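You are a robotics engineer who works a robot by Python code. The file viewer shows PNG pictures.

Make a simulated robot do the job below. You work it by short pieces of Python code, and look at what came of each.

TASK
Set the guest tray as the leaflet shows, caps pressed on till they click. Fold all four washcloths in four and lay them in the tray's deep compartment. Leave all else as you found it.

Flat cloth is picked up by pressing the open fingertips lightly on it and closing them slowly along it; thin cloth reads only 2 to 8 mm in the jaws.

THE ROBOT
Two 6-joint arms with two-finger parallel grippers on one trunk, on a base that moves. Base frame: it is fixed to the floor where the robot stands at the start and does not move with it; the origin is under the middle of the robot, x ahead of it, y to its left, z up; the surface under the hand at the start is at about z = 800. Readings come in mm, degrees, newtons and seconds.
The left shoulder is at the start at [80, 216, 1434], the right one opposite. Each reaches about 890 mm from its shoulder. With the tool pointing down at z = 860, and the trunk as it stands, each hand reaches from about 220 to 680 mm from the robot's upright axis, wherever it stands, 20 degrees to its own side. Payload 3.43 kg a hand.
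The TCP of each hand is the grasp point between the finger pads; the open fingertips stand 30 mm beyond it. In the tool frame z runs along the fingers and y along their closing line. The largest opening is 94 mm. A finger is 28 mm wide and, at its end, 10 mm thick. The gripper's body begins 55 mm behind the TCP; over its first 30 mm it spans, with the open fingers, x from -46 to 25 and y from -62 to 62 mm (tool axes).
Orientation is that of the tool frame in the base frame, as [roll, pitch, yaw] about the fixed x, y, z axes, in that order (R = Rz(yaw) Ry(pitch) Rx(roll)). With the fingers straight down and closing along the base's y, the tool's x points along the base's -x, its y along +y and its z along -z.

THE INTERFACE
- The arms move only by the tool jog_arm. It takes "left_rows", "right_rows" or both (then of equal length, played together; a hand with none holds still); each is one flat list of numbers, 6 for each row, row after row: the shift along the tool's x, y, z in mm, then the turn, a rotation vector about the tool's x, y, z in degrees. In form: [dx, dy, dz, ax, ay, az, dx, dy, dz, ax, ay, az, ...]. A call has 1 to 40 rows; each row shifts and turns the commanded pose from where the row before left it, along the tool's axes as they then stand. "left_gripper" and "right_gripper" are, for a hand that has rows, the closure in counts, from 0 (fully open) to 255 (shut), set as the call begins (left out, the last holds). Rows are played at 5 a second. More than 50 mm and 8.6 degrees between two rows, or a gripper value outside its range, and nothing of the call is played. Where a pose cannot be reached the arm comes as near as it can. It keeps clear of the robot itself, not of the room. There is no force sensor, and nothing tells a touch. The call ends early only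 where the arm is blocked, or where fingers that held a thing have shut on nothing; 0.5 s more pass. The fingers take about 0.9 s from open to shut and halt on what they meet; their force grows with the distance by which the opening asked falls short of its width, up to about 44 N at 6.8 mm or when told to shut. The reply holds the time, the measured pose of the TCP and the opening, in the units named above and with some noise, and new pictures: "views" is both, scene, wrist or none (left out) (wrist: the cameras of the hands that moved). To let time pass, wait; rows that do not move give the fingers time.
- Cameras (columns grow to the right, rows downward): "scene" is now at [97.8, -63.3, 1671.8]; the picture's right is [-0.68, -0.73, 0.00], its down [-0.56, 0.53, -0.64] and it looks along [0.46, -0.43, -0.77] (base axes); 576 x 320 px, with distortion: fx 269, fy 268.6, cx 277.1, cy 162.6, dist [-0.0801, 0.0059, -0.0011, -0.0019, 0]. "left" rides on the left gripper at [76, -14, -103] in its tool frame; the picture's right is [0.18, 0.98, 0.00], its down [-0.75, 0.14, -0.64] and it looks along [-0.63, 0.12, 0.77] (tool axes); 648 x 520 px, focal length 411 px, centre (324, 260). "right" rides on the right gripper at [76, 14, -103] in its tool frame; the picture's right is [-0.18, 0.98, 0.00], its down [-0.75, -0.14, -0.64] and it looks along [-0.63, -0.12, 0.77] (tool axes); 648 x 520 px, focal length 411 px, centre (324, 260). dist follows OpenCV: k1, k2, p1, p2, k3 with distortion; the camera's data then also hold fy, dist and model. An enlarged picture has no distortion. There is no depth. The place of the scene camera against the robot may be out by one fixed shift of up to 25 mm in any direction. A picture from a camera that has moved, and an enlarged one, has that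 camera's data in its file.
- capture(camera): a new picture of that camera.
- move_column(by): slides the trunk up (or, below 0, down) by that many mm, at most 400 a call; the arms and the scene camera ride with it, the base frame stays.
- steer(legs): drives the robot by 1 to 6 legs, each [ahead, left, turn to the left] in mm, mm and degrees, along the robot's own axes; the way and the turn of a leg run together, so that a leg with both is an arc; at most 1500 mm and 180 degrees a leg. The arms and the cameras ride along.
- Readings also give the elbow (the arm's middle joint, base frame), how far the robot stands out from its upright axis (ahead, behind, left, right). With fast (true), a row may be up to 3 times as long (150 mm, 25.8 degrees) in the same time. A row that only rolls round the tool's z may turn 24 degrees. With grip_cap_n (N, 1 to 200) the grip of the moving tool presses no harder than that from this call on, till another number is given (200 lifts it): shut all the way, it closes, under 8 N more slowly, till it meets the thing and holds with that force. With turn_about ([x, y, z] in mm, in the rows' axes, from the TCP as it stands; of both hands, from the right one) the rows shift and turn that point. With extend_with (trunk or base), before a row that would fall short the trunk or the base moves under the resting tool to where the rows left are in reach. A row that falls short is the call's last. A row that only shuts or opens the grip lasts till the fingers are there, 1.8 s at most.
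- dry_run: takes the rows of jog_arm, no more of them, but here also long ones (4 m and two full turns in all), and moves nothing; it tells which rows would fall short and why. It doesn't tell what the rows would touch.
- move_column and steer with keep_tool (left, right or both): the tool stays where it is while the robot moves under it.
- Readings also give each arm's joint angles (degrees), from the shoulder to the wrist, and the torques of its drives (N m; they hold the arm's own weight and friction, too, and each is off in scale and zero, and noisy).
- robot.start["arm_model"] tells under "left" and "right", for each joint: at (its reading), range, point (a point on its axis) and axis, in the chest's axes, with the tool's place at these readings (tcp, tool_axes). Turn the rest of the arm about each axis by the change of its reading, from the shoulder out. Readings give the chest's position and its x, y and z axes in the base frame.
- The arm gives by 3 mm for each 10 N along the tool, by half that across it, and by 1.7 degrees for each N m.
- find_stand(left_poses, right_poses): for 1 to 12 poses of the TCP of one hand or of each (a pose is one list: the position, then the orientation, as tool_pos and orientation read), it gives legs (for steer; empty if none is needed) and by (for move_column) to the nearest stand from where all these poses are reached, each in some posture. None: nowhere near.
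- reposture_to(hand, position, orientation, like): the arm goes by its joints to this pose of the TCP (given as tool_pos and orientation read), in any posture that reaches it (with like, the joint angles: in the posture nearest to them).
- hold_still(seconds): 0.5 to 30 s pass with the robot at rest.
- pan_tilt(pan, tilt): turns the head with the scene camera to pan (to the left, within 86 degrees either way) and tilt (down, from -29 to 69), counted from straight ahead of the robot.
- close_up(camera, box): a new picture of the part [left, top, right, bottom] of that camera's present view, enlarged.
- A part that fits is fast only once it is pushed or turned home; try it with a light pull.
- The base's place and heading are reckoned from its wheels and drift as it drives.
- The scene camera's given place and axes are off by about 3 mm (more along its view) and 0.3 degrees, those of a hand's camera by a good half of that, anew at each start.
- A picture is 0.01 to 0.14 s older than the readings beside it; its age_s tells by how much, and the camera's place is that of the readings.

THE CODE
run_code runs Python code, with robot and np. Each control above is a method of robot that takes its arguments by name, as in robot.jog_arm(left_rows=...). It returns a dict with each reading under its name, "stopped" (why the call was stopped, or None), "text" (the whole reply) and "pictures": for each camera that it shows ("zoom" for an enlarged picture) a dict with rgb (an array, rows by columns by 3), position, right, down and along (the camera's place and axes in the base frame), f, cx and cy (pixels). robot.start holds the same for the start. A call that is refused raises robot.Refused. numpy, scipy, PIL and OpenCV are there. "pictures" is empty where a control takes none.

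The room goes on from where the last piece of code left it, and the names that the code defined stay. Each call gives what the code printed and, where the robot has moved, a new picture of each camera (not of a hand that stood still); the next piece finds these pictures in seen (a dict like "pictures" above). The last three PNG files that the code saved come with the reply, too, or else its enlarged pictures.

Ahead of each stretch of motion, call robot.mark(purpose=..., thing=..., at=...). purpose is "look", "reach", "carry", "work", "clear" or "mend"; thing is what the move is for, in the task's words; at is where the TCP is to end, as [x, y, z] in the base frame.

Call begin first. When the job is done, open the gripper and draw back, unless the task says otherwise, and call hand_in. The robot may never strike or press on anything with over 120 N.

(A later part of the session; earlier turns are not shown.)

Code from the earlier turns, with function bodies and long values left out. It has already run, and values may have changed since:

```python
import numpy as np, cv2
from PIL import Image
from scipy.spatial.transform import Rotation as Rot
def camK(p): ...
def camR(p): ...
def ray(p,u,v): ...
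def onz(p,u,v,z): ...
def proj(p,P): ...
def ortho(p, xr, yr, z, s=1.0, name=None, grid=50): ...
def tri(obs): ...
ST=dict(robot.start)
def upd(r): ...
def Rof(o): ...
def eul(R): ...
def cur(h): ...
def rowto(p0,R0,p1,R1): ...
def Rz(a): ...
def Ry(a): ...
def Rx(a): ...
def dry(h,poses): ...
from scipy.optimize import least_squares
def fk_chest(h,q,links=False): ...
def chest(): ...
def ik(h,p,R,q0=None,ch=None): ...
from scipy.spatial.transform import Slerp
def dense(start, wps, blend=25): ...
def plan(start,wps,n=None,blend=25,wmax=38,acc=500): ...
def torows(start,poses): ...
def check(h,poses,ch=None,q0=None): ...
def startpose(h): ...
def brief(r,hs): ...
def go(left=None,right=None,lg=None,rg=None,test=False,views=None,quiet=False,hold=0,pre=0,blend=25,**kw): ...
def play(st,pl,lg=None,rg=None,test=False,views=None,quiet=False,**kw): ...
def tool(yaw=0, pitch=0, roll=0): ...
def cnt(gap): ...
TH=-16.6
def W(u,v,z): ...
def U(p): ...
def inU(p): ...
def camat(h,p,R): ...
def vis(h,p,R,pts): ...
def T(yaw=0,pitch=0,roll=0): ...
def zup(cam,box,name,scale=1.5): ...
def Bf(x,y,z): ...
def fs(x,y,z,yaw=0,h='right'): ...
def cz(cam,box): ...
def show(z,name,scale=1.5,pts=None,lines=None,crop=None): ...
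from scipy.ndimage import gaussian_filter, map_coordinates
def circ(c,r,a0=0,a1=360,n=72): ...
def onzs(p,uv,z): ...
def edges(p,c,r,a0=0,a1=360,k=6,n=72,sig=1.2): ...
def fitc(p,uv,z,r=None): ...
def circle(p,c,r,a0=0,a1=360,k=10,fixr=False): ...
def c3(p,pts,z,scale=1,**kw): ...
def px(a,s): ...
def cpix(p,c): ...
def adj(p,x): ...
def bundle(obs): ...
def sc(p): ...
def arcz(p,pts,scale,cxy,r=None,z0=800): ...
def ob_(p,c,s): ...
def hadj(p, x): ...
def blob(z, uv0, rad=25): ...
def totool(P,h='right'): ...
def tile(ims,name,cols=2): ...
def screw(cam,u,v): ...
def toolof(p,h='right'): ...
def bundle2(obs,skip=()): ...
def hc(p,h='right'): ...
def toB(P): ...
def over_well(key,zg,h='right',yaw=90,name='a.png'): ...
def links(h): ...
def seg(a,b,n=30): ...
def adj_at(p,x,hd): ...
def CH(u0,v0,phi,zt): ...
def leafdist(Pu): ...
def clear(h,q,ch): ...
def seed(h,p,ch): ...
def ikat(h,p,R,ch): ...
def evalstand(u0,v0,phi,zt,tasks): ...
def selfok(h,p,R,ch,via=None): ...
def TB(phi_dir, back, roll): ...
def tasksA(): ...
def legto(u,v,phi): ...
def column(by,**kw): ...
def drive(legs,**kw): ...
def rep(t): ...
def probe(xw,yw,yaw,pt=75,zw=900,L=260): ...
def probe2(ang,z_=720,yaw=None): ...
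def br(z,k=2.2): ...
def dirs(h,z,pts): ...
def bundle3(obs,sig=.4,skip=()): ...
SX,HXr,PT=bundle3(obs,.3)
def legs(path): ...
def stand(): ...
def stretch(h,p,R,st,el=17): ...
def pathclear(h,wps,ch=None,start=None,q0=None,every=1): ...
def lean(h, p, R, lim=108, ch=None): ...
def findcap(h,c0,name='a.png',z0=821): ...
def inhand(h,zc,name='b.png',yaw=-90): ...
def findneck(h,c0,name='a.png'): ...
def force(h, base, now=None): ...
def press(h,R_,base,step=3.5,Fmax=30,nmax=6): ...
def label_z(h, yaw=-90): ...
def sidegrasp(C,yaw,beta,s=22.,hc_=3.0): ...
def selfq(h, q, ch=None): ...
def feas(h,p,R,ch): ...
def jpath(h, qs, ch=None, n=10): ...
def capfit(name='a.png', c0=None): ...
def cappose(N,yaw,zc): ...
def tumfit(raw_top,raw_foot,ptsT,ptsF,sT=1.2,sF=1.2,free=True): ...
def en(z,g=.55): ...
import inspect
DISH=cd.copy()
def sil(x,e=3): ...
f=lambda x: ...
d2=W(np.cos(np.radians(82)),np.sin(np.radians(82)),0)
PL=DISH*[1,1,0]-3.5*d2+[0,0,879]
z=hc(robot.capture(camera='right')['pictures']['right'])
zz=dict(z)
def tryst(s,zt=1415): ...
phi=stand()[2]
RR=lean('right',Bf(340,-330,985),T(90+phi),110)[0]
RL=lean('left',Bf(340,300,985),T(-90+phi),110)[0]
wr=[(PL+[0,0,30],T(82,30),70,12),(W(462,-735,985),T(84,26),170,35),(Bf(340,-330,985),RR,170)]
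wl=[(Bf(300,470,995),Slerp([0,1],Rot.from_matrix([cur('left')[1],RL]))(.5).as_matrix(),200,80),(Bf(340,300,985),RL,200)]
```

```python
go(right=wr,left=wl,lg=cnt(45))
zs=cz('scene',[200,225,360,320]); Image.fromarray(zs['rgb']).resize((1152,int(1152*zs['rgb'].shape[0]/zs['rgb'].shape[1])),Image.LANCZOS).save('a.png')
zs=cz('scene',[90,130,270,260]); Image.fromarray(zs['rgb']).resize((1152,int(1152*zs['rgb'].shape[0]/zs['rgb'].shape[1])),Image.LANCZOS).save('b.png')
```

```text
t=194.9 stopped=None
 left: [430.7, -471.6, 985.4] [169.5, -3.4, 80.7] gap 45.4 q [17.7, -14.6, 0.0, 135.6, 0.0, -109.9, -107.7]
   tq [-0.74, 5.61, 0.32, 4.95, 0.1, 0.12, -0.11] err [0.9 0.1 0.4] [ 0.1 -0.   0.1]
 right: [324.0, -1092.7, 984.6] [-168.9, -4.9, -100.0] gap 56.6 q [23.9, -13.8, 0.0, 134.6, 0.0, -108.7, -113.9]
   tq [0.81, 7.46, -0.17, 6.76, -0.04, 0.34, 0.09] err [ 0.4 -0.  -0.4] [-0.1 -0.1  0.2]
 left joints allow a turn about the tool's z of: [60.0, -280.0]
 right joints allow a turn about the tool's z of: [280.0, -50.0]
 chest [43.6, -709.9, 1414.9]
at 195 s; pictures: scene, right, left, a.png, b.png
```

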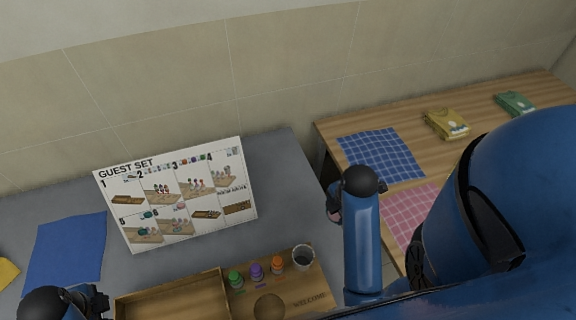

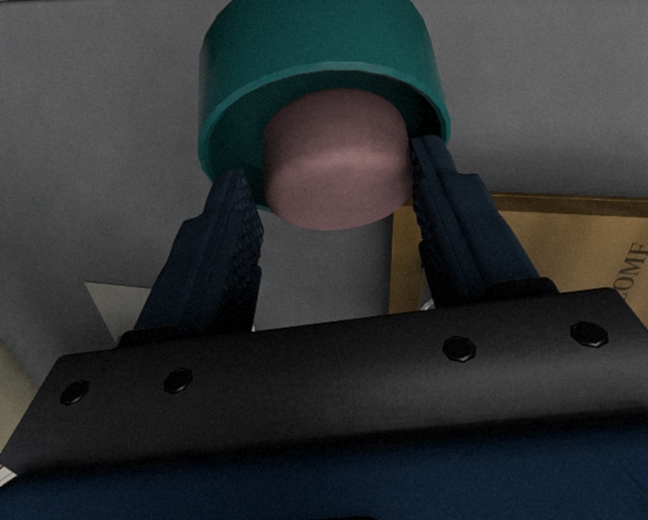

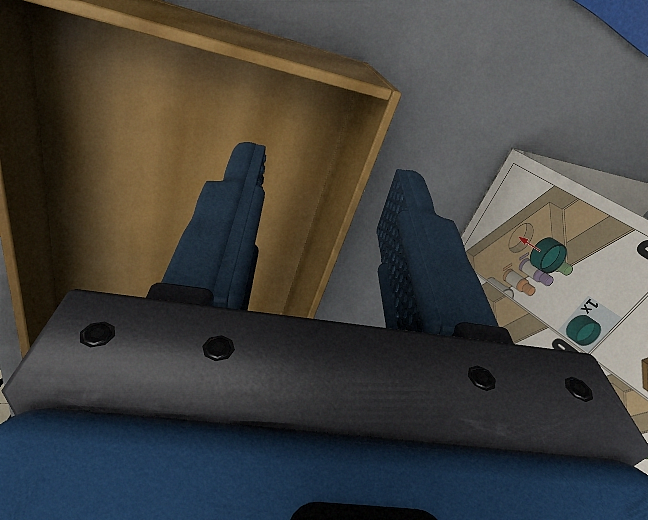

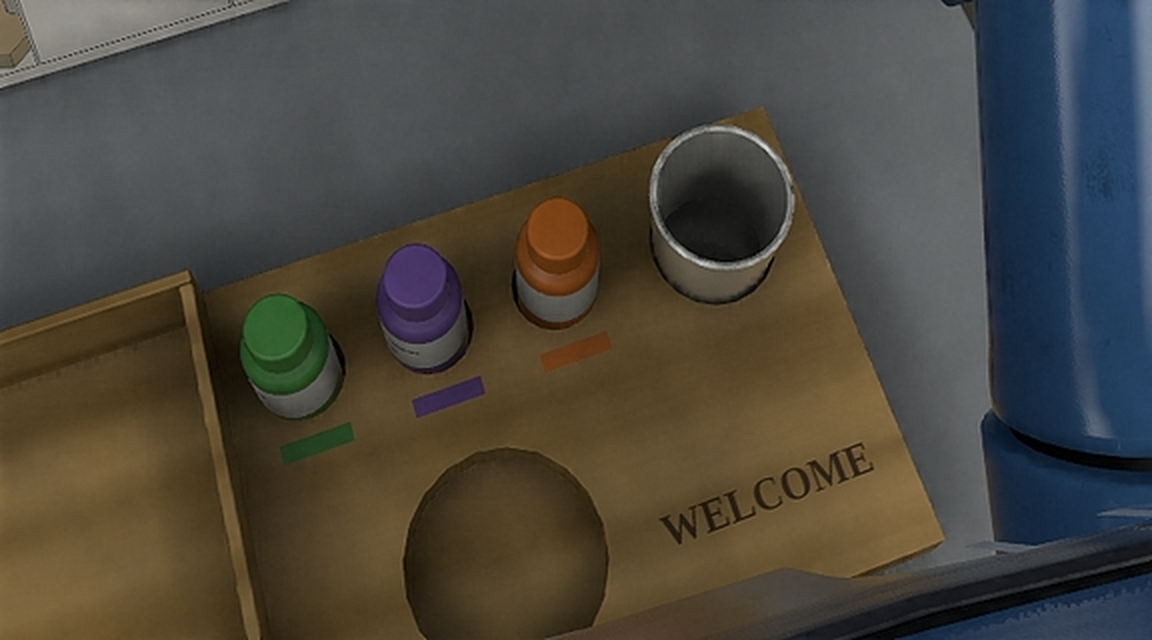

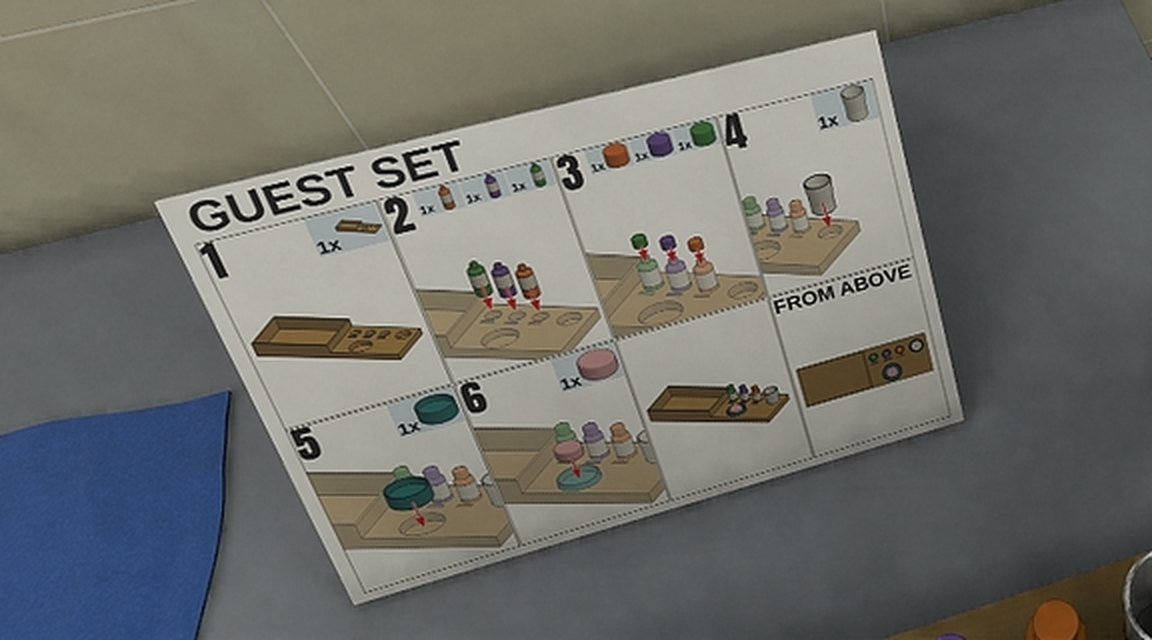

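```python
zh=hc(seen['right'])
robot.mark(purpose='mend',thing='soap dish with the soap',at=[float(x) for x in PL+[0,0,-2]])
wb=[(W(545,-845,992),T(88,25),110,30),(W(462,-720,990),T(82,30),100,30),(PL+[0,0,55],T(82,30),70,10),(PL+[0,0,30],T(82,30),45)]
pl={'right':plan(startpose('right'),wb,acc=200,wmax=20)}
for p,R in pl['right'][::2]:
    c=p+R@T(82,30).T@(DISH-[0,0,35]-(PL+[0,0,-2])); print(U(c).round(),end=' ')
play({'right':startpose('right')},pl,test=True)
```

```text
[ 635. -984.  931.] [ 625. -969.  930.] [ 606. -941.  928.] [ 584. -907.  927.] [ 562. -873.  927.] [ 546. -848.  927.] [ 525. -816.  927.] [ 504. -782.  927.] [ 482. -748.  926.] [ 465. -719.  917.] [ 462. -709.  892.] [ 462. -704.  868.] [ 462. -703.  850.] right: err 15.0 qmin [ -26.  -40.    0.  132.    1. -115. -113.] qmax [ 24. -14.   0. 146.  29. -73. -50.] elbow min z [  45. -908. 1054.]
26 rows; right hand would fall short: row 6, 7, 8, 10 (row 6: joint 5 at its end (1 is at the shoulder); short by 15.0 mm and 4.0 degrees; another posture of the arm reaches the last pose; with extend_with the robot looks for a place from which the rows are in reach)
at 195 s; pictures: scene
```

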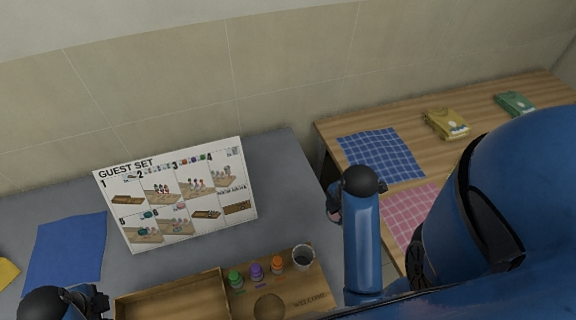

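```python
Rm=lambda f:Slerp([0,1],Rot.from_matrix([T(84,26),RR]))(f).as_matrix()
wb=[(W(535,-870,987),Rm(.55),100,40),(W(462,-760,985),T(84,26),100,30),(PL+[0,-0,65],T(82,30),70,15),(PL+[0,0,30],T(82,30),45)]
pl={'right':plan(startpose('right'),wb,acc=200,wmax=20)}
rel=T(82,30).T@(DISH-[0,0,35]-(PL+[0,0,-2])); nrm=T(82,30).T@[0,0,1]
for p,R in pl['right']:
    c=p+R@rel; ring=U(c)+(circ(np.zeros(3),42,0,360,36)@(R@T(82,30).T).T)@Rz(-TH).T
    dd=[ (np.hypot(np.maximum(np.hypot(*(ring[:,:2]-o[:2]).T)-o[3],0),np.maximum(ring[:,2]-o[2],0))).min().round() for o in np.array([[560,-758,916,21],[560,-698,916,21],[559,-834,898,34]])]
    print(U(c).round(),dd)
play({'right':startpose('right')},pl,test=True)
```

```text
[ 633. -983.  931.] [np.float64(181.0), np.float64(239.0), np.float64(98.0)]
[ 624. -974.  930.] [np.float64(170.0), np.float64(228.0), np.float64(86.0)]
[ 611. -960.  929.] [np.float64(152.0), np.float64(211.0), np.float64(68.0)]
[ 596. -945.  928.] [np.float64(133.0), np.float64(192.0), np.float64(47.0)]
[ 581. -929.  928.] [np.float64(114.0), np.float64(174.0), np.float64(29.0)]
[ 566. -914.  927.] [np.float64(97.0), np.float64(156.0), np.float64(14.0)]
[ 552. -897.  926.] [np.float64(79.0), np.float64(139.0), np.float64(12.0)]
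[ 539. -880.  925.] [np.float64(64.0), np.float64(123.0), np.float64(13.0)]
[ 526. -862.  924.] [np.float64(48.0), np.float64(107.0), np.float64(14.0)]
[ 514. -844.  923.] [np.float64(35.0), np.float64(91.0), np.float64(17.0)]
[ 502. -825.  922.] [np.float64(26.0), np.float64(77.0), np.float64(22.0)]
[ 490. -806.  922.] [np.float64(22.0), np.float64(66.0), np.float64(26.0)]
[ 478. -787.  921.] [np.float64(24.0), np.float64(58.0), np.float64(32.0)]
[ 470. -771.  919.] [np.float64(28.0), np.float64(53.0), np.float64(40.0)]
[ 465. -760.  915.] [np.float64(32.0), np.float64(50.0), np.float64(48.0)]
[ 463. -747.  909.] [np.float64(35.0), np.float64(46.0), np.float64(56.0)]
[ 462. -735.  902.] [np.float64(38.0), np.float64(42.0), np.float64(63.0)]
[ 462. -723.  894.] [np.float64(41.0), np.float64(39.0), np.float64(72.0)]
[ 462. -712.  885.] [np.float64(46.0), np.float64(36.0), np.float64(80.0)]
[ 462. -705.  876.] [np.float64(49.0), np.float64(36.0), np.float64(85.0)]
[ 462. -703.  868.] [np.float64(50.0), np.float64(36.0), np.float64(87.0)]
[ 462. -703.  859.] [np.float64(50.0), np.float64(36.0), np.float64(87.0)]
[ 462. -703.  850.] [np.float64(50.0), np.float64(36.0), np.float64(87.0)]
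[ 462. -703.  845.] [np.float64(50.0), np.float64(36.0), np.float64(87.0)]
right: err 0.5 qmin [ -26.  -41.    0.  132.    0. -112. -113.] qmax [ 24. -14.   0. 147.  25. -73. -50.] elbow min z [  42. -907. 1055.]
24 rows; every row is in reach
at 195 s; pictures: scene
```

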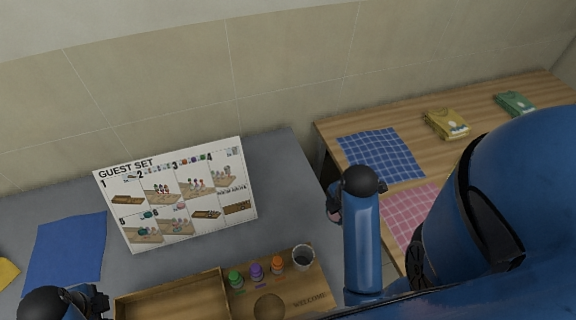

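```python
play({'right':startpose('right')},pl)
z=hc(robot.capture(camera='right')['pictures']['right']); zz=dict(z); zz['rgb']=en(z)
p,R=cur('right'); c=p+R@rel
show(zz,'a.png',1.8,lines=[circ(c+[0,0,35],42,0,360,60),circ(c,42,0,360,60),circ(W(461.8,-703,834.2),43,0,360,90)])
```

```text
t=200.2 stopped=None
 right: [240.5, -809.7, 908.1] [179.8, 29.7, -114.4] gap 56.6 q [-26.0, -39.4, 0.0, 131.5, 23.2, -73.2, -52.2]
   tq [0.56, -4.14, -0.26, 7.4, 0.45, 0.55, 0.08] err [ 0.6 -0.6 -0.9] [-0.2  0.3  0.3]
 right joints allow a turn about the tool's z of: [70.0, -120.0]
 chest [43.5, -709.9, 1414.9]
at 200 s; pictures: scene, right, a.png
```

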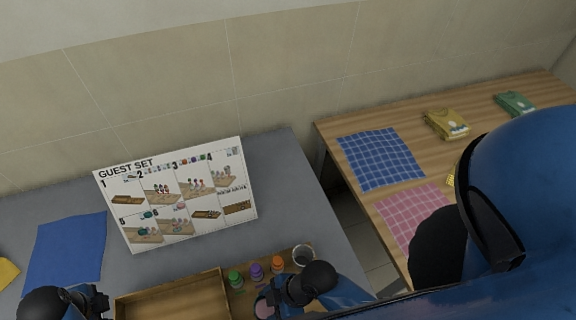

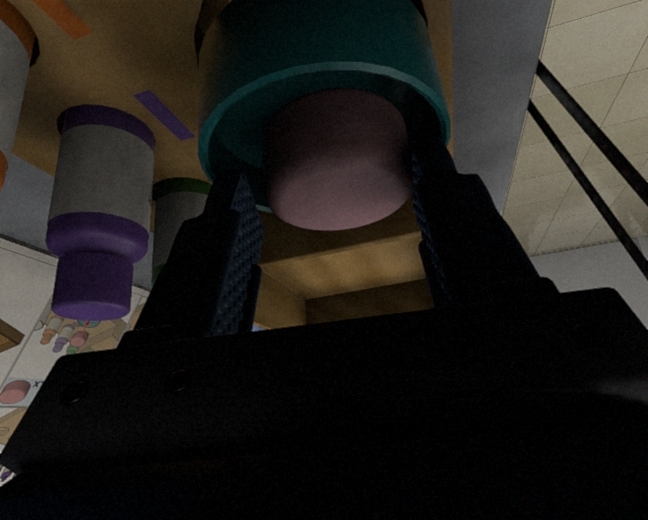

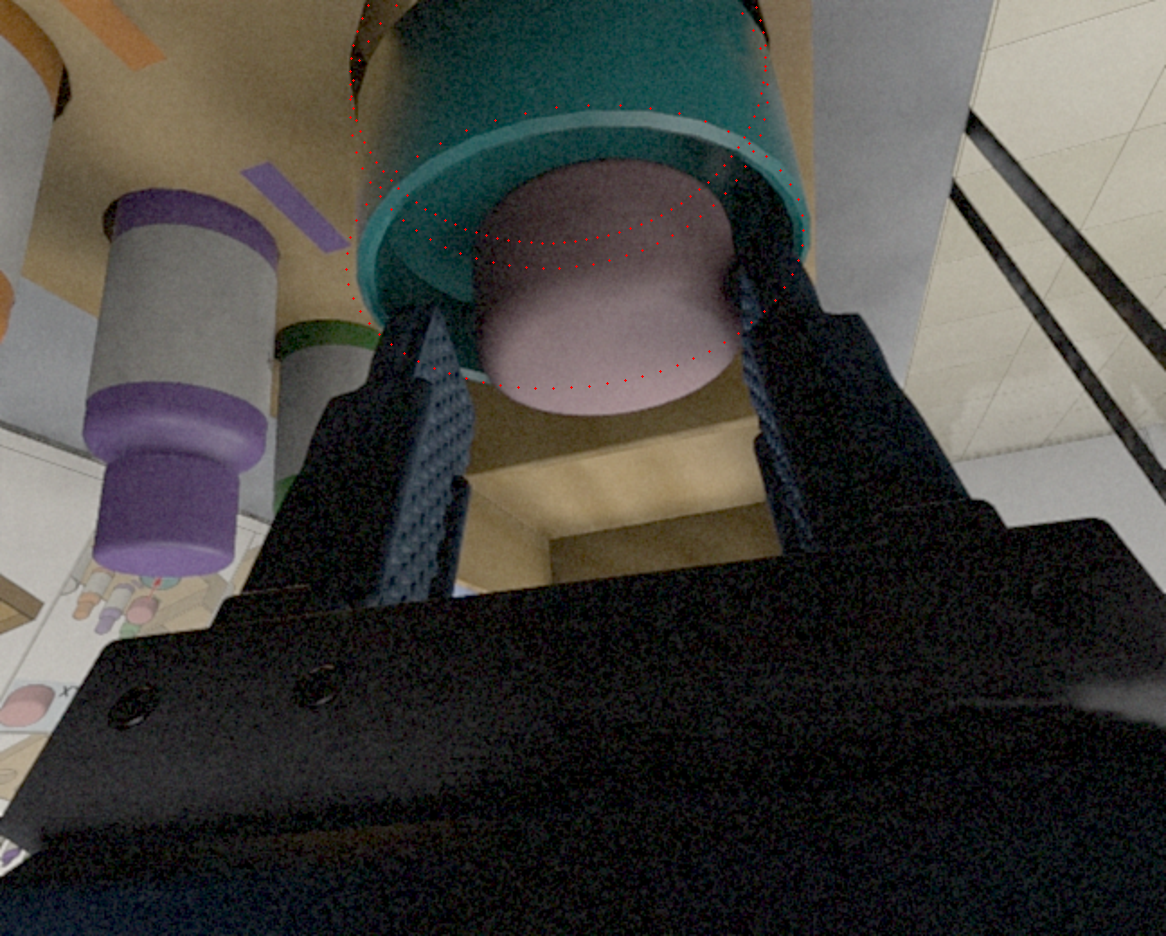

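```python
tq0=list(ST['right_joint torques'])
go(right=[(PL+[0,0,-2],T(82,30),25)])
print(force('right',tq0))
za=hc(robot.capture(camera='right')['pictures']['right'])
go(right=[],rg=cnt(51),grip_cap_n=8)
zb=hc(robot.capture(camera='right')['pictures']['right'])
Image.fromarray(np.hstack([en(za),en(zb)])).save('a.png')
```

```text
t=202.0 stopped=None
 right: [240.4, -809.5, 876.7] [179.8, 29.7, -114.4] gap 56.6 q [-26.1, -38.7, 0.0, 125.6, 23.9, -68.3, -54.4]
   tq [0.23, -2.92, -0.27, 6.62, 0.35, 0.6, 0.12] err [ 0.5 -0.4 -0.3] [-0.2  0.3  0.3]
 right joints allow a turn about the tool's z of: [70.0, -110.0]
 chest [43.5, -709.9, 1414.9]
[-1.1 -2.1  3.4]
t=202.9 stopped=None
 right: [240.5, -809.5, 876.3] [179.8, 29.8, -114.4] gap 50.6 q [-25.9, -38.7, 0.0, 125.5, 24.1, -68.2, -54.6]
   tq [0.31, -3.39, -0.33, 6.69, 0.32, 0.35, 0.12] err [ 0.6 -0.4 -0.7] [-0.1  0.2  0.3]
 right joints allow a turn about the tool's z of: [70.0, -110.0]
 chest [43.4, -709.8, 1414.9]
at 203 s; pictures: scene, right, a.png
```

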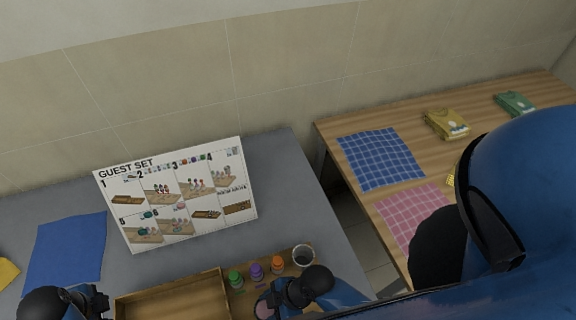

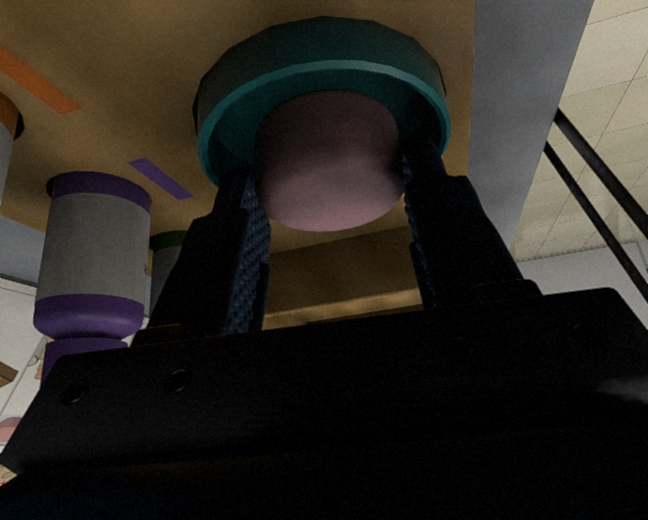

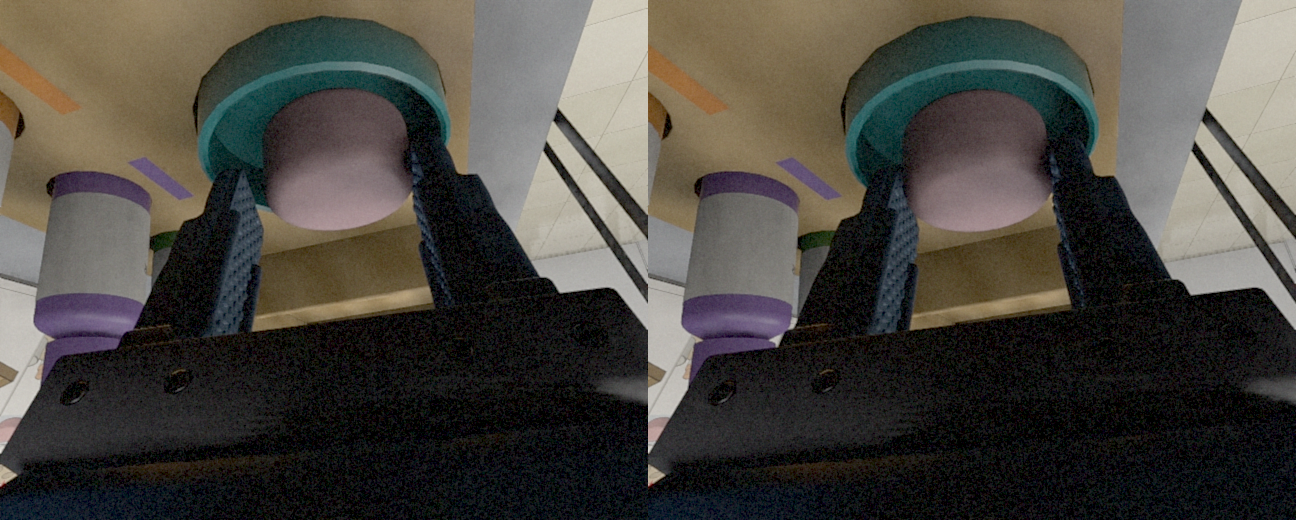

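```python
go(right=[(PL+[0,0,5]-3*d2,T(82,30),25)],quiet=True)
za=hc(robot.capture(camera='right')['pictures']['right'])
go(right=[(PL+[0,0,20]-8*d2,T(82,30),30)],rg=cnt(66),pre=3)
zb=hc(robot.capture(camera='right')['pictures']['right'])
Image.fromarray(np.hstack([en(za),en(zb)])).save('a.png')
zz=dict(zb); zz['rgb']=en(zb); show(zz,'b.png',1.5,lines=[circ(DISH,42,0,360,60)])
```

```text
t=205.8 stopped=None
 right: [237.1, -816.9, 898.5] [179.8, 29.8, -114.4] gap 65.6 q [-22.8, -40.2, 0.0, 130.0, 24.5, -72.3, -56.3]
   tq [-0.42, -5.36, -0.22, 7.26, 0.3, 0.42, 0.12] err [ 0.6 -0.6 -0.5] [-0.1  0.2  0.3]
 right joints allow a turn about the tool's z of: [60.0, -110.0]
 chest [43.5, -709.8, 1414.9]
at 206 s; pictures: scene, right, a.png, b.png
```

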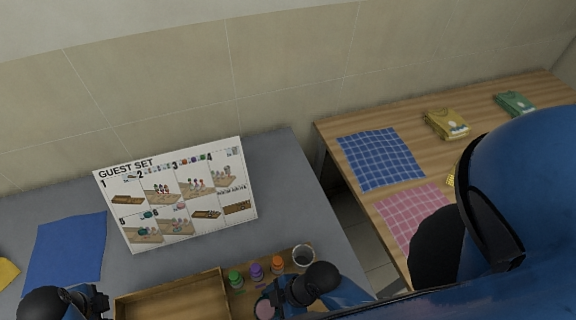

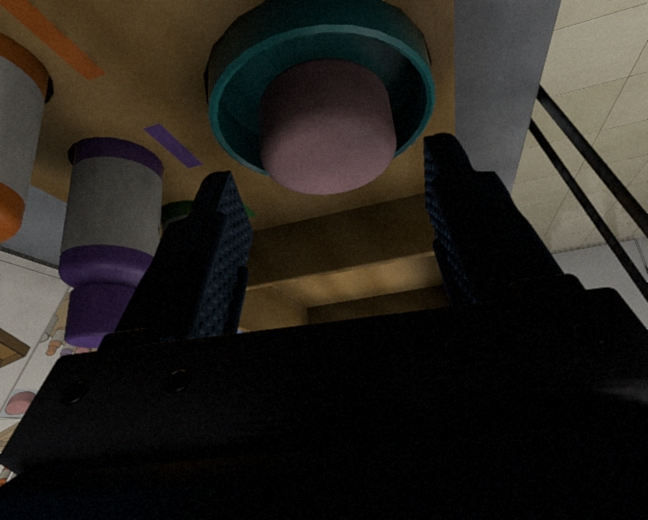

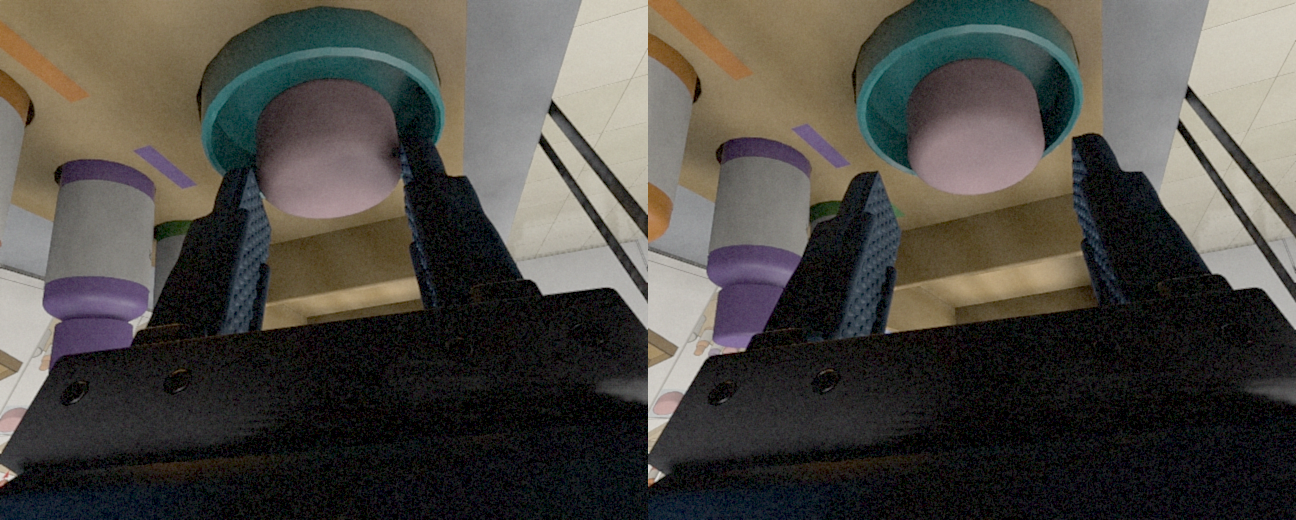

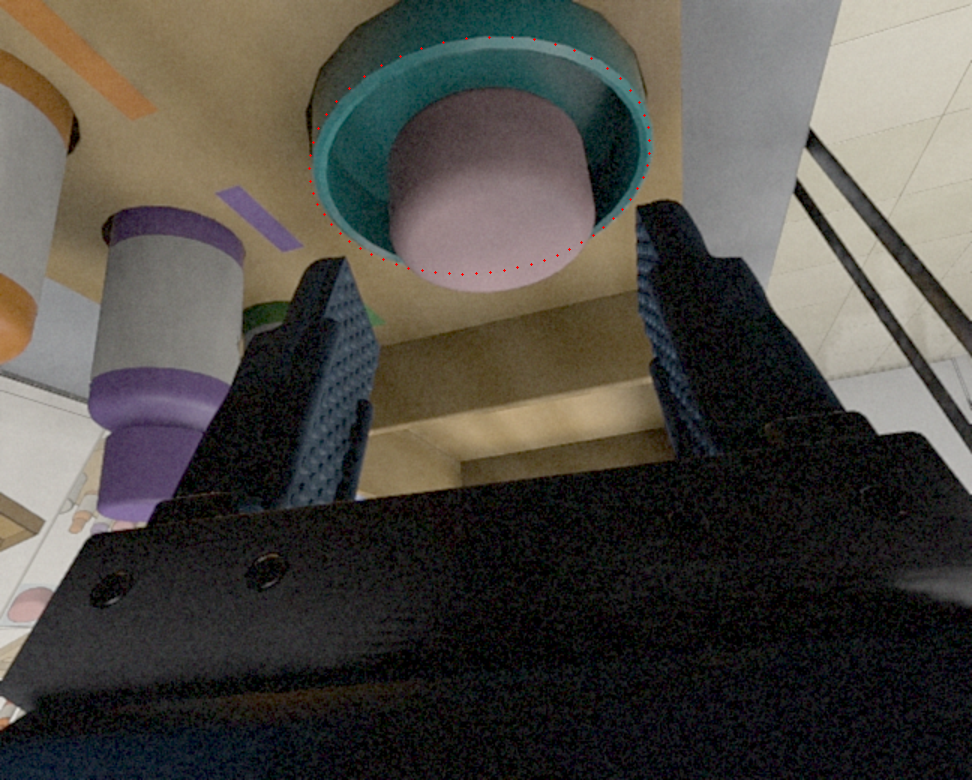

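```python
zq=hc(cz('right',[195,10,445,210]))
im=gaussian_filter(zq['rgb'].astype(float),(2,2,0)); red=(im[...,0]-im[...,1])/(im.sum(2)+1); bl=(im[...,2]-im[...,1])/(im.sum(2)+1)
m=((red>0.03)&(bl>-0.02)).astype(np.uint8); m=cv2.morphologyEx(m,cv2.MORPH_OPEN,np.ones((9,9),np.uint8)); cs,_=cv2.findContours(m,cv2.RETR_EXTERNAL,cv2.CHAIN_APPROX_NONE); cn=max(cs,key=cv2.contourArea)[:,0,:].astype(float)[::4]
def sil2(x,e=4):
    c=W(x[0],x[1],0); pts=[]
    for a in np.linspace(0,90,5):
        for z0,sg in ((x[2]+e,-1),(x[2]+27.4-e,1)):
            pts.append(circ(c+[0,0,z0+sg*e*np.sin(np.radians(a))],27-e+e*np.cos(np.radians(a)),0,360,90))
    return cv2.convexHull(proj(zq,np.concatenate(pts)).astype(np.float32))
f=lambda x:np.array([cv2.pointPolygonTest(H_,(float(a),float(b)),True) for H_ in [sil2(x)] for a,b in cn])
s_=least_squares(f,[462,-695,825],diff_step=1e-4,loss='soft_l1'); print(s_.x,np.abs(s_.fun).mean(),U(DISH))
zz=dict(zq); zz['rgb']=en(zq); show(zz,'a.png',1.3,pts=sil2(s_.x)[:,0,:])
```

```text
[ 462.14295627 -692.07115649  830.54562666] 1.2543341209225376 [ 461.5001739 -703.3457754  847.6      ]
at 206 s; pictures: a.png
```

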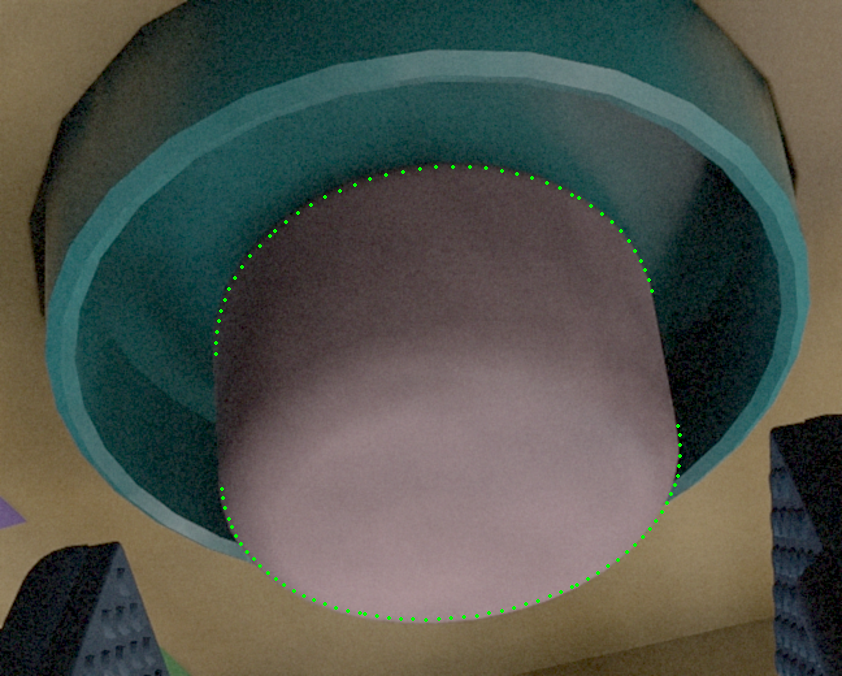

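```python
S0=W(462.1,-692.1,881)-2.5*d2; S1=DISH*[1,1,0]+[0,0,881.3]-2.5*d2
robot.mark(purpose='mend',thing='soap',at=[float(x) for x in S1])
go(right=[(S0+[0,0,6],T(82,30),50,4),(S0,T(82,30),30)],quiet=True)
go(right=[],rg=cnt(48),grip_cap_n=9,quiet=True); print(ST['right_finger_gap'])
za=hc(robot.capture(camera='right')['pictures']['right'])
go(right=[(S1,T(82,30),25)],quiet=True)
robot.mark(purpose='clear',thing='soap',at=[float(x) for x in S1+[0,0,25]])
go(right=[(S1+[0,0,25]-5*d2,T(82,30),50)],rg=cnt(66),pre=3)
zb=hc(robot.capture(camera='right')['pictures']['right'])
Image.fromarray(np.hstack([en(za),en(zb)])).save('a.png')
zz=dict(zb); zz['rgb']=en(zb); show(zz,'b.png',1.5,lines=[circ(DISH,42,0,360,60),circ(DISH+[0,0,6],27,0,360,40)])
```

```text
49.3
t=211.4 stopped=None
 right: [237.5, -813.5, 906.0] [179.9, 29.9, -114.4] gap 66.2 q [-24.4, -40.1, 0.0, 131.3, 24.0, -72.8, -54.2]
   tq [0.32, -3.98, -0.19, 6.68, 0.37, 0.4, 0.08] err [-0.7 -0.8 -0.3] [-0.1  0.1  0.2]
 right joints allow a turn about the tool's z of: [60.0, -110.0]
 chest [43.4, -709.8, 1414.9]
at 211 s; pictures: scene, right, a.png, b.png
```

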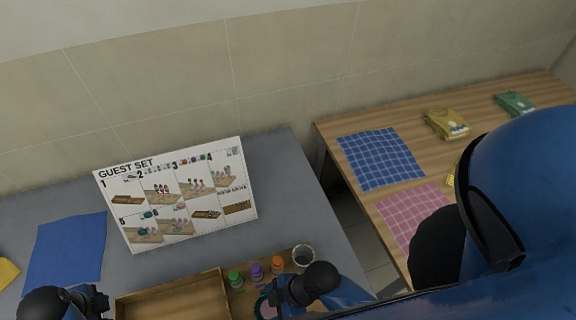

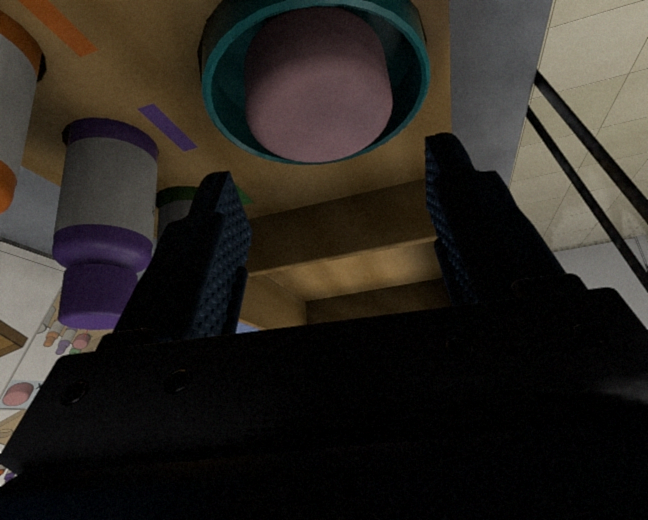

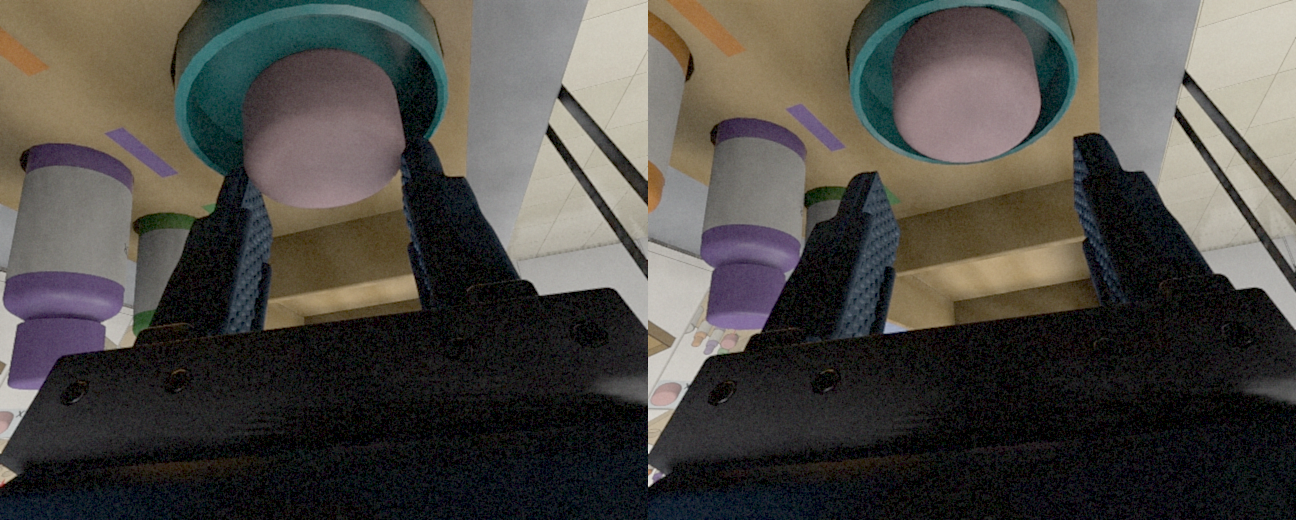

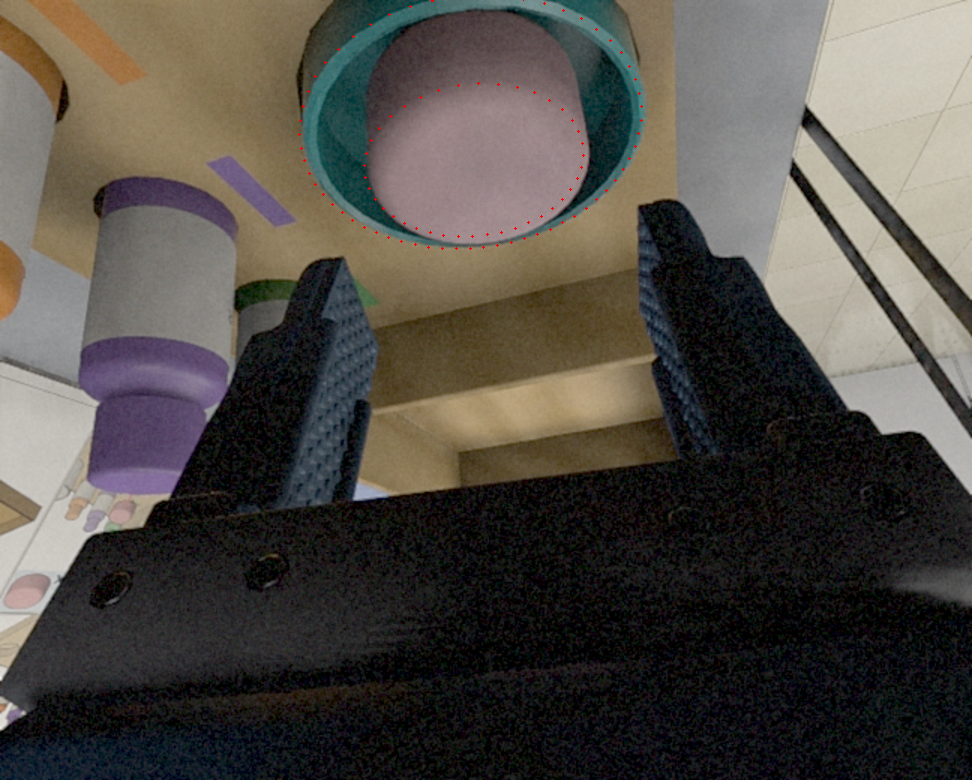

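```python
robot.mark(purpose='clear',thing='soap',at=[float(x) for x in Bf(340,-330,985)])
go(right=[(W(462,-735,985),T(84,26),170,35),(Bf(340,-330,985),RR,200)],rg=cnt(45))
zs=cz('scene',[200,225,360,320]); Image.fromarray(zs['rgb']).resize((1152,int(1152*zs['rgb'].shape[0]/zs['rgb'].shape[1])),Image.LANCZOS).save('a.png')
```

```text
t=214.2 stopped=None
 right: [323.7, -1092.6, 985.1] [-168.9, -4.8, -100.2] gap 44.2 q [23.9, -13.7, 0.0, 134.6, 0.0, -108.9, -113.8]
   tq [-0.03, 5.15, -0.35, 6.26, -0.06, 0.42, 0.13] err [0.1 0.1 0.1] [-0.  -0.1 -0. ]
 right joints allow a turn about the tool's z of: [280.0, -50.0]
 chest [43.3, -709.6, 1414.9]
at 214 s; pictures: scene, right, a.png
```

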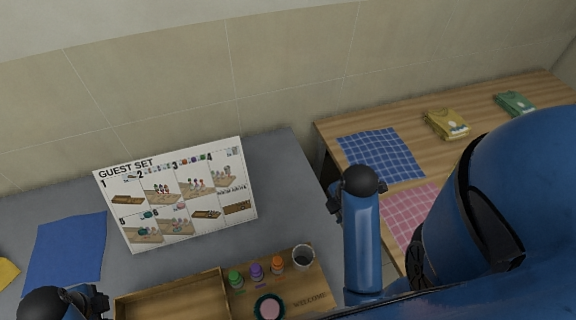

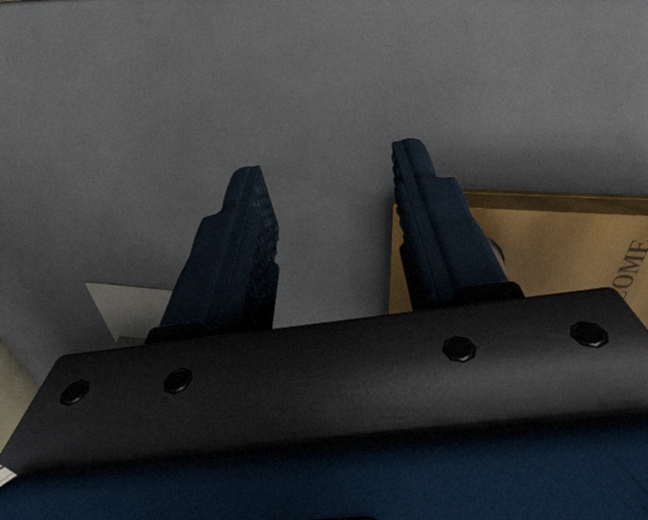

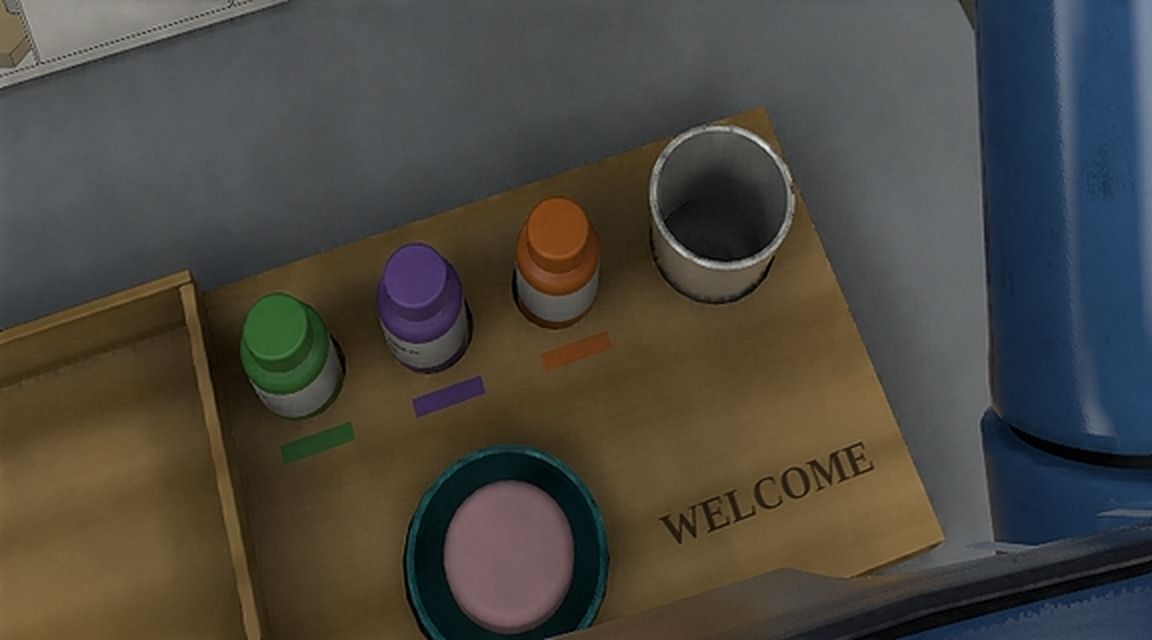

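```python
robot.mark(purpose='reach',thing='washcloths',at=[float(x) for x in W(450,-350,985)])
drive(legs([(110,-20,0)]))
r=upd(robot.pan_tilt(pan=0,tilt=60))
s=r['pictures']['scene']; Image.fromarray(s['rgb']).resize((1152,640),Image.LANCZOS).save('a.png')
print(U(s['position']),U(cur('left')[0]),U(cur('right')[0]))
```

```text
drive t 218.8 None at [107.   -7.6   0. ] 0.0 stands out [380.0, 410.0, 400.0, 430.0]
[ 218.00896482  -12.3313121  1639.1       ] [449.1643809  287.92083796 985.4       ] [ 450.18041398 -342.04421478  984.8       ]
at 220 s; pictures: scene, right, left, a.png
```

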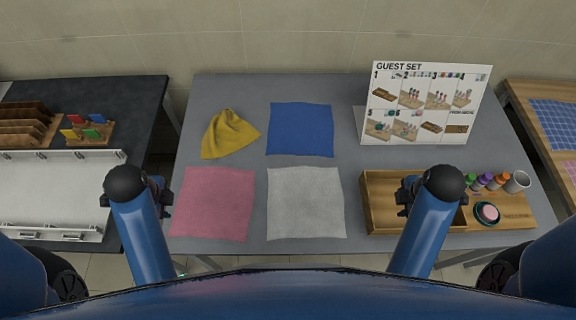

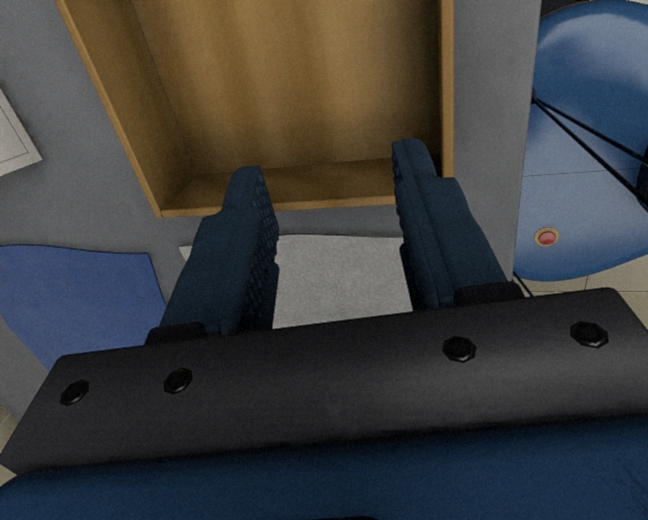

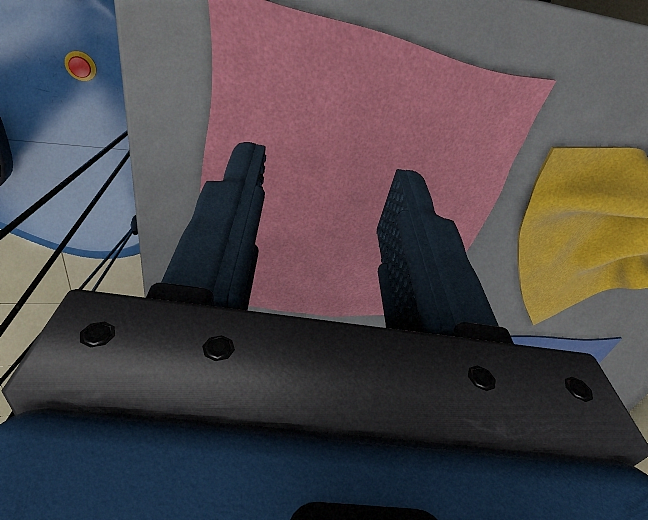

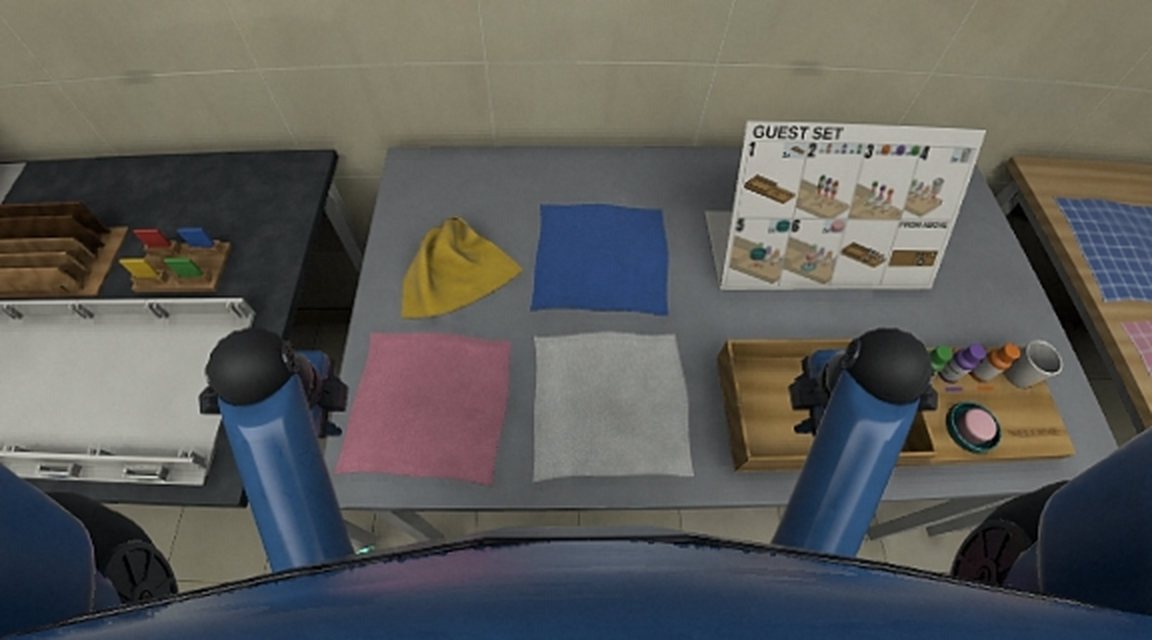

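```python
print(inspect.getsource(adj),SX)
s0=cz('scene',[150,85,370,255]); s=sc(s0)
zl=hc(robot.capture(camera='left')['pictures']['left'],'left'); zr=hc(robot.capture(camera='right')['pictures']['right'])
print(s0['rgb'].shape)
ortho(inU(s),[340,1000],[-320,380],804,1.4,'a.png')
zl_=dict(zl); zl_['rgb']=en(zl,.7); zr_=dict(zr); zr_['rgb']=en(zr,.7)
ortho(inU(zl_),[340,1000],[-320,380],804,1.4,'b.png')
ortho(inU(zr_),[340,1000],[-420,280],804,1.4,'c.png')
```

```text
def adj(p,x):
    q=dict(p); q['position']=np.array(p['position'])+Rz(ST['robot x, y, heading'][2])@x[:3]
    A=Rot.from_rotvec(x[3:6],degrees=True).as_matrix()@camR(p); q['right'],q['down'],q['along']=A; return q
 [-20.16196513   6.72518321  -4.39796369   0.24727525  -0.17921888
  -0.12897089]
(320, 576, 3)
at 220 s; pictures: a.png, b.png, c.png
```

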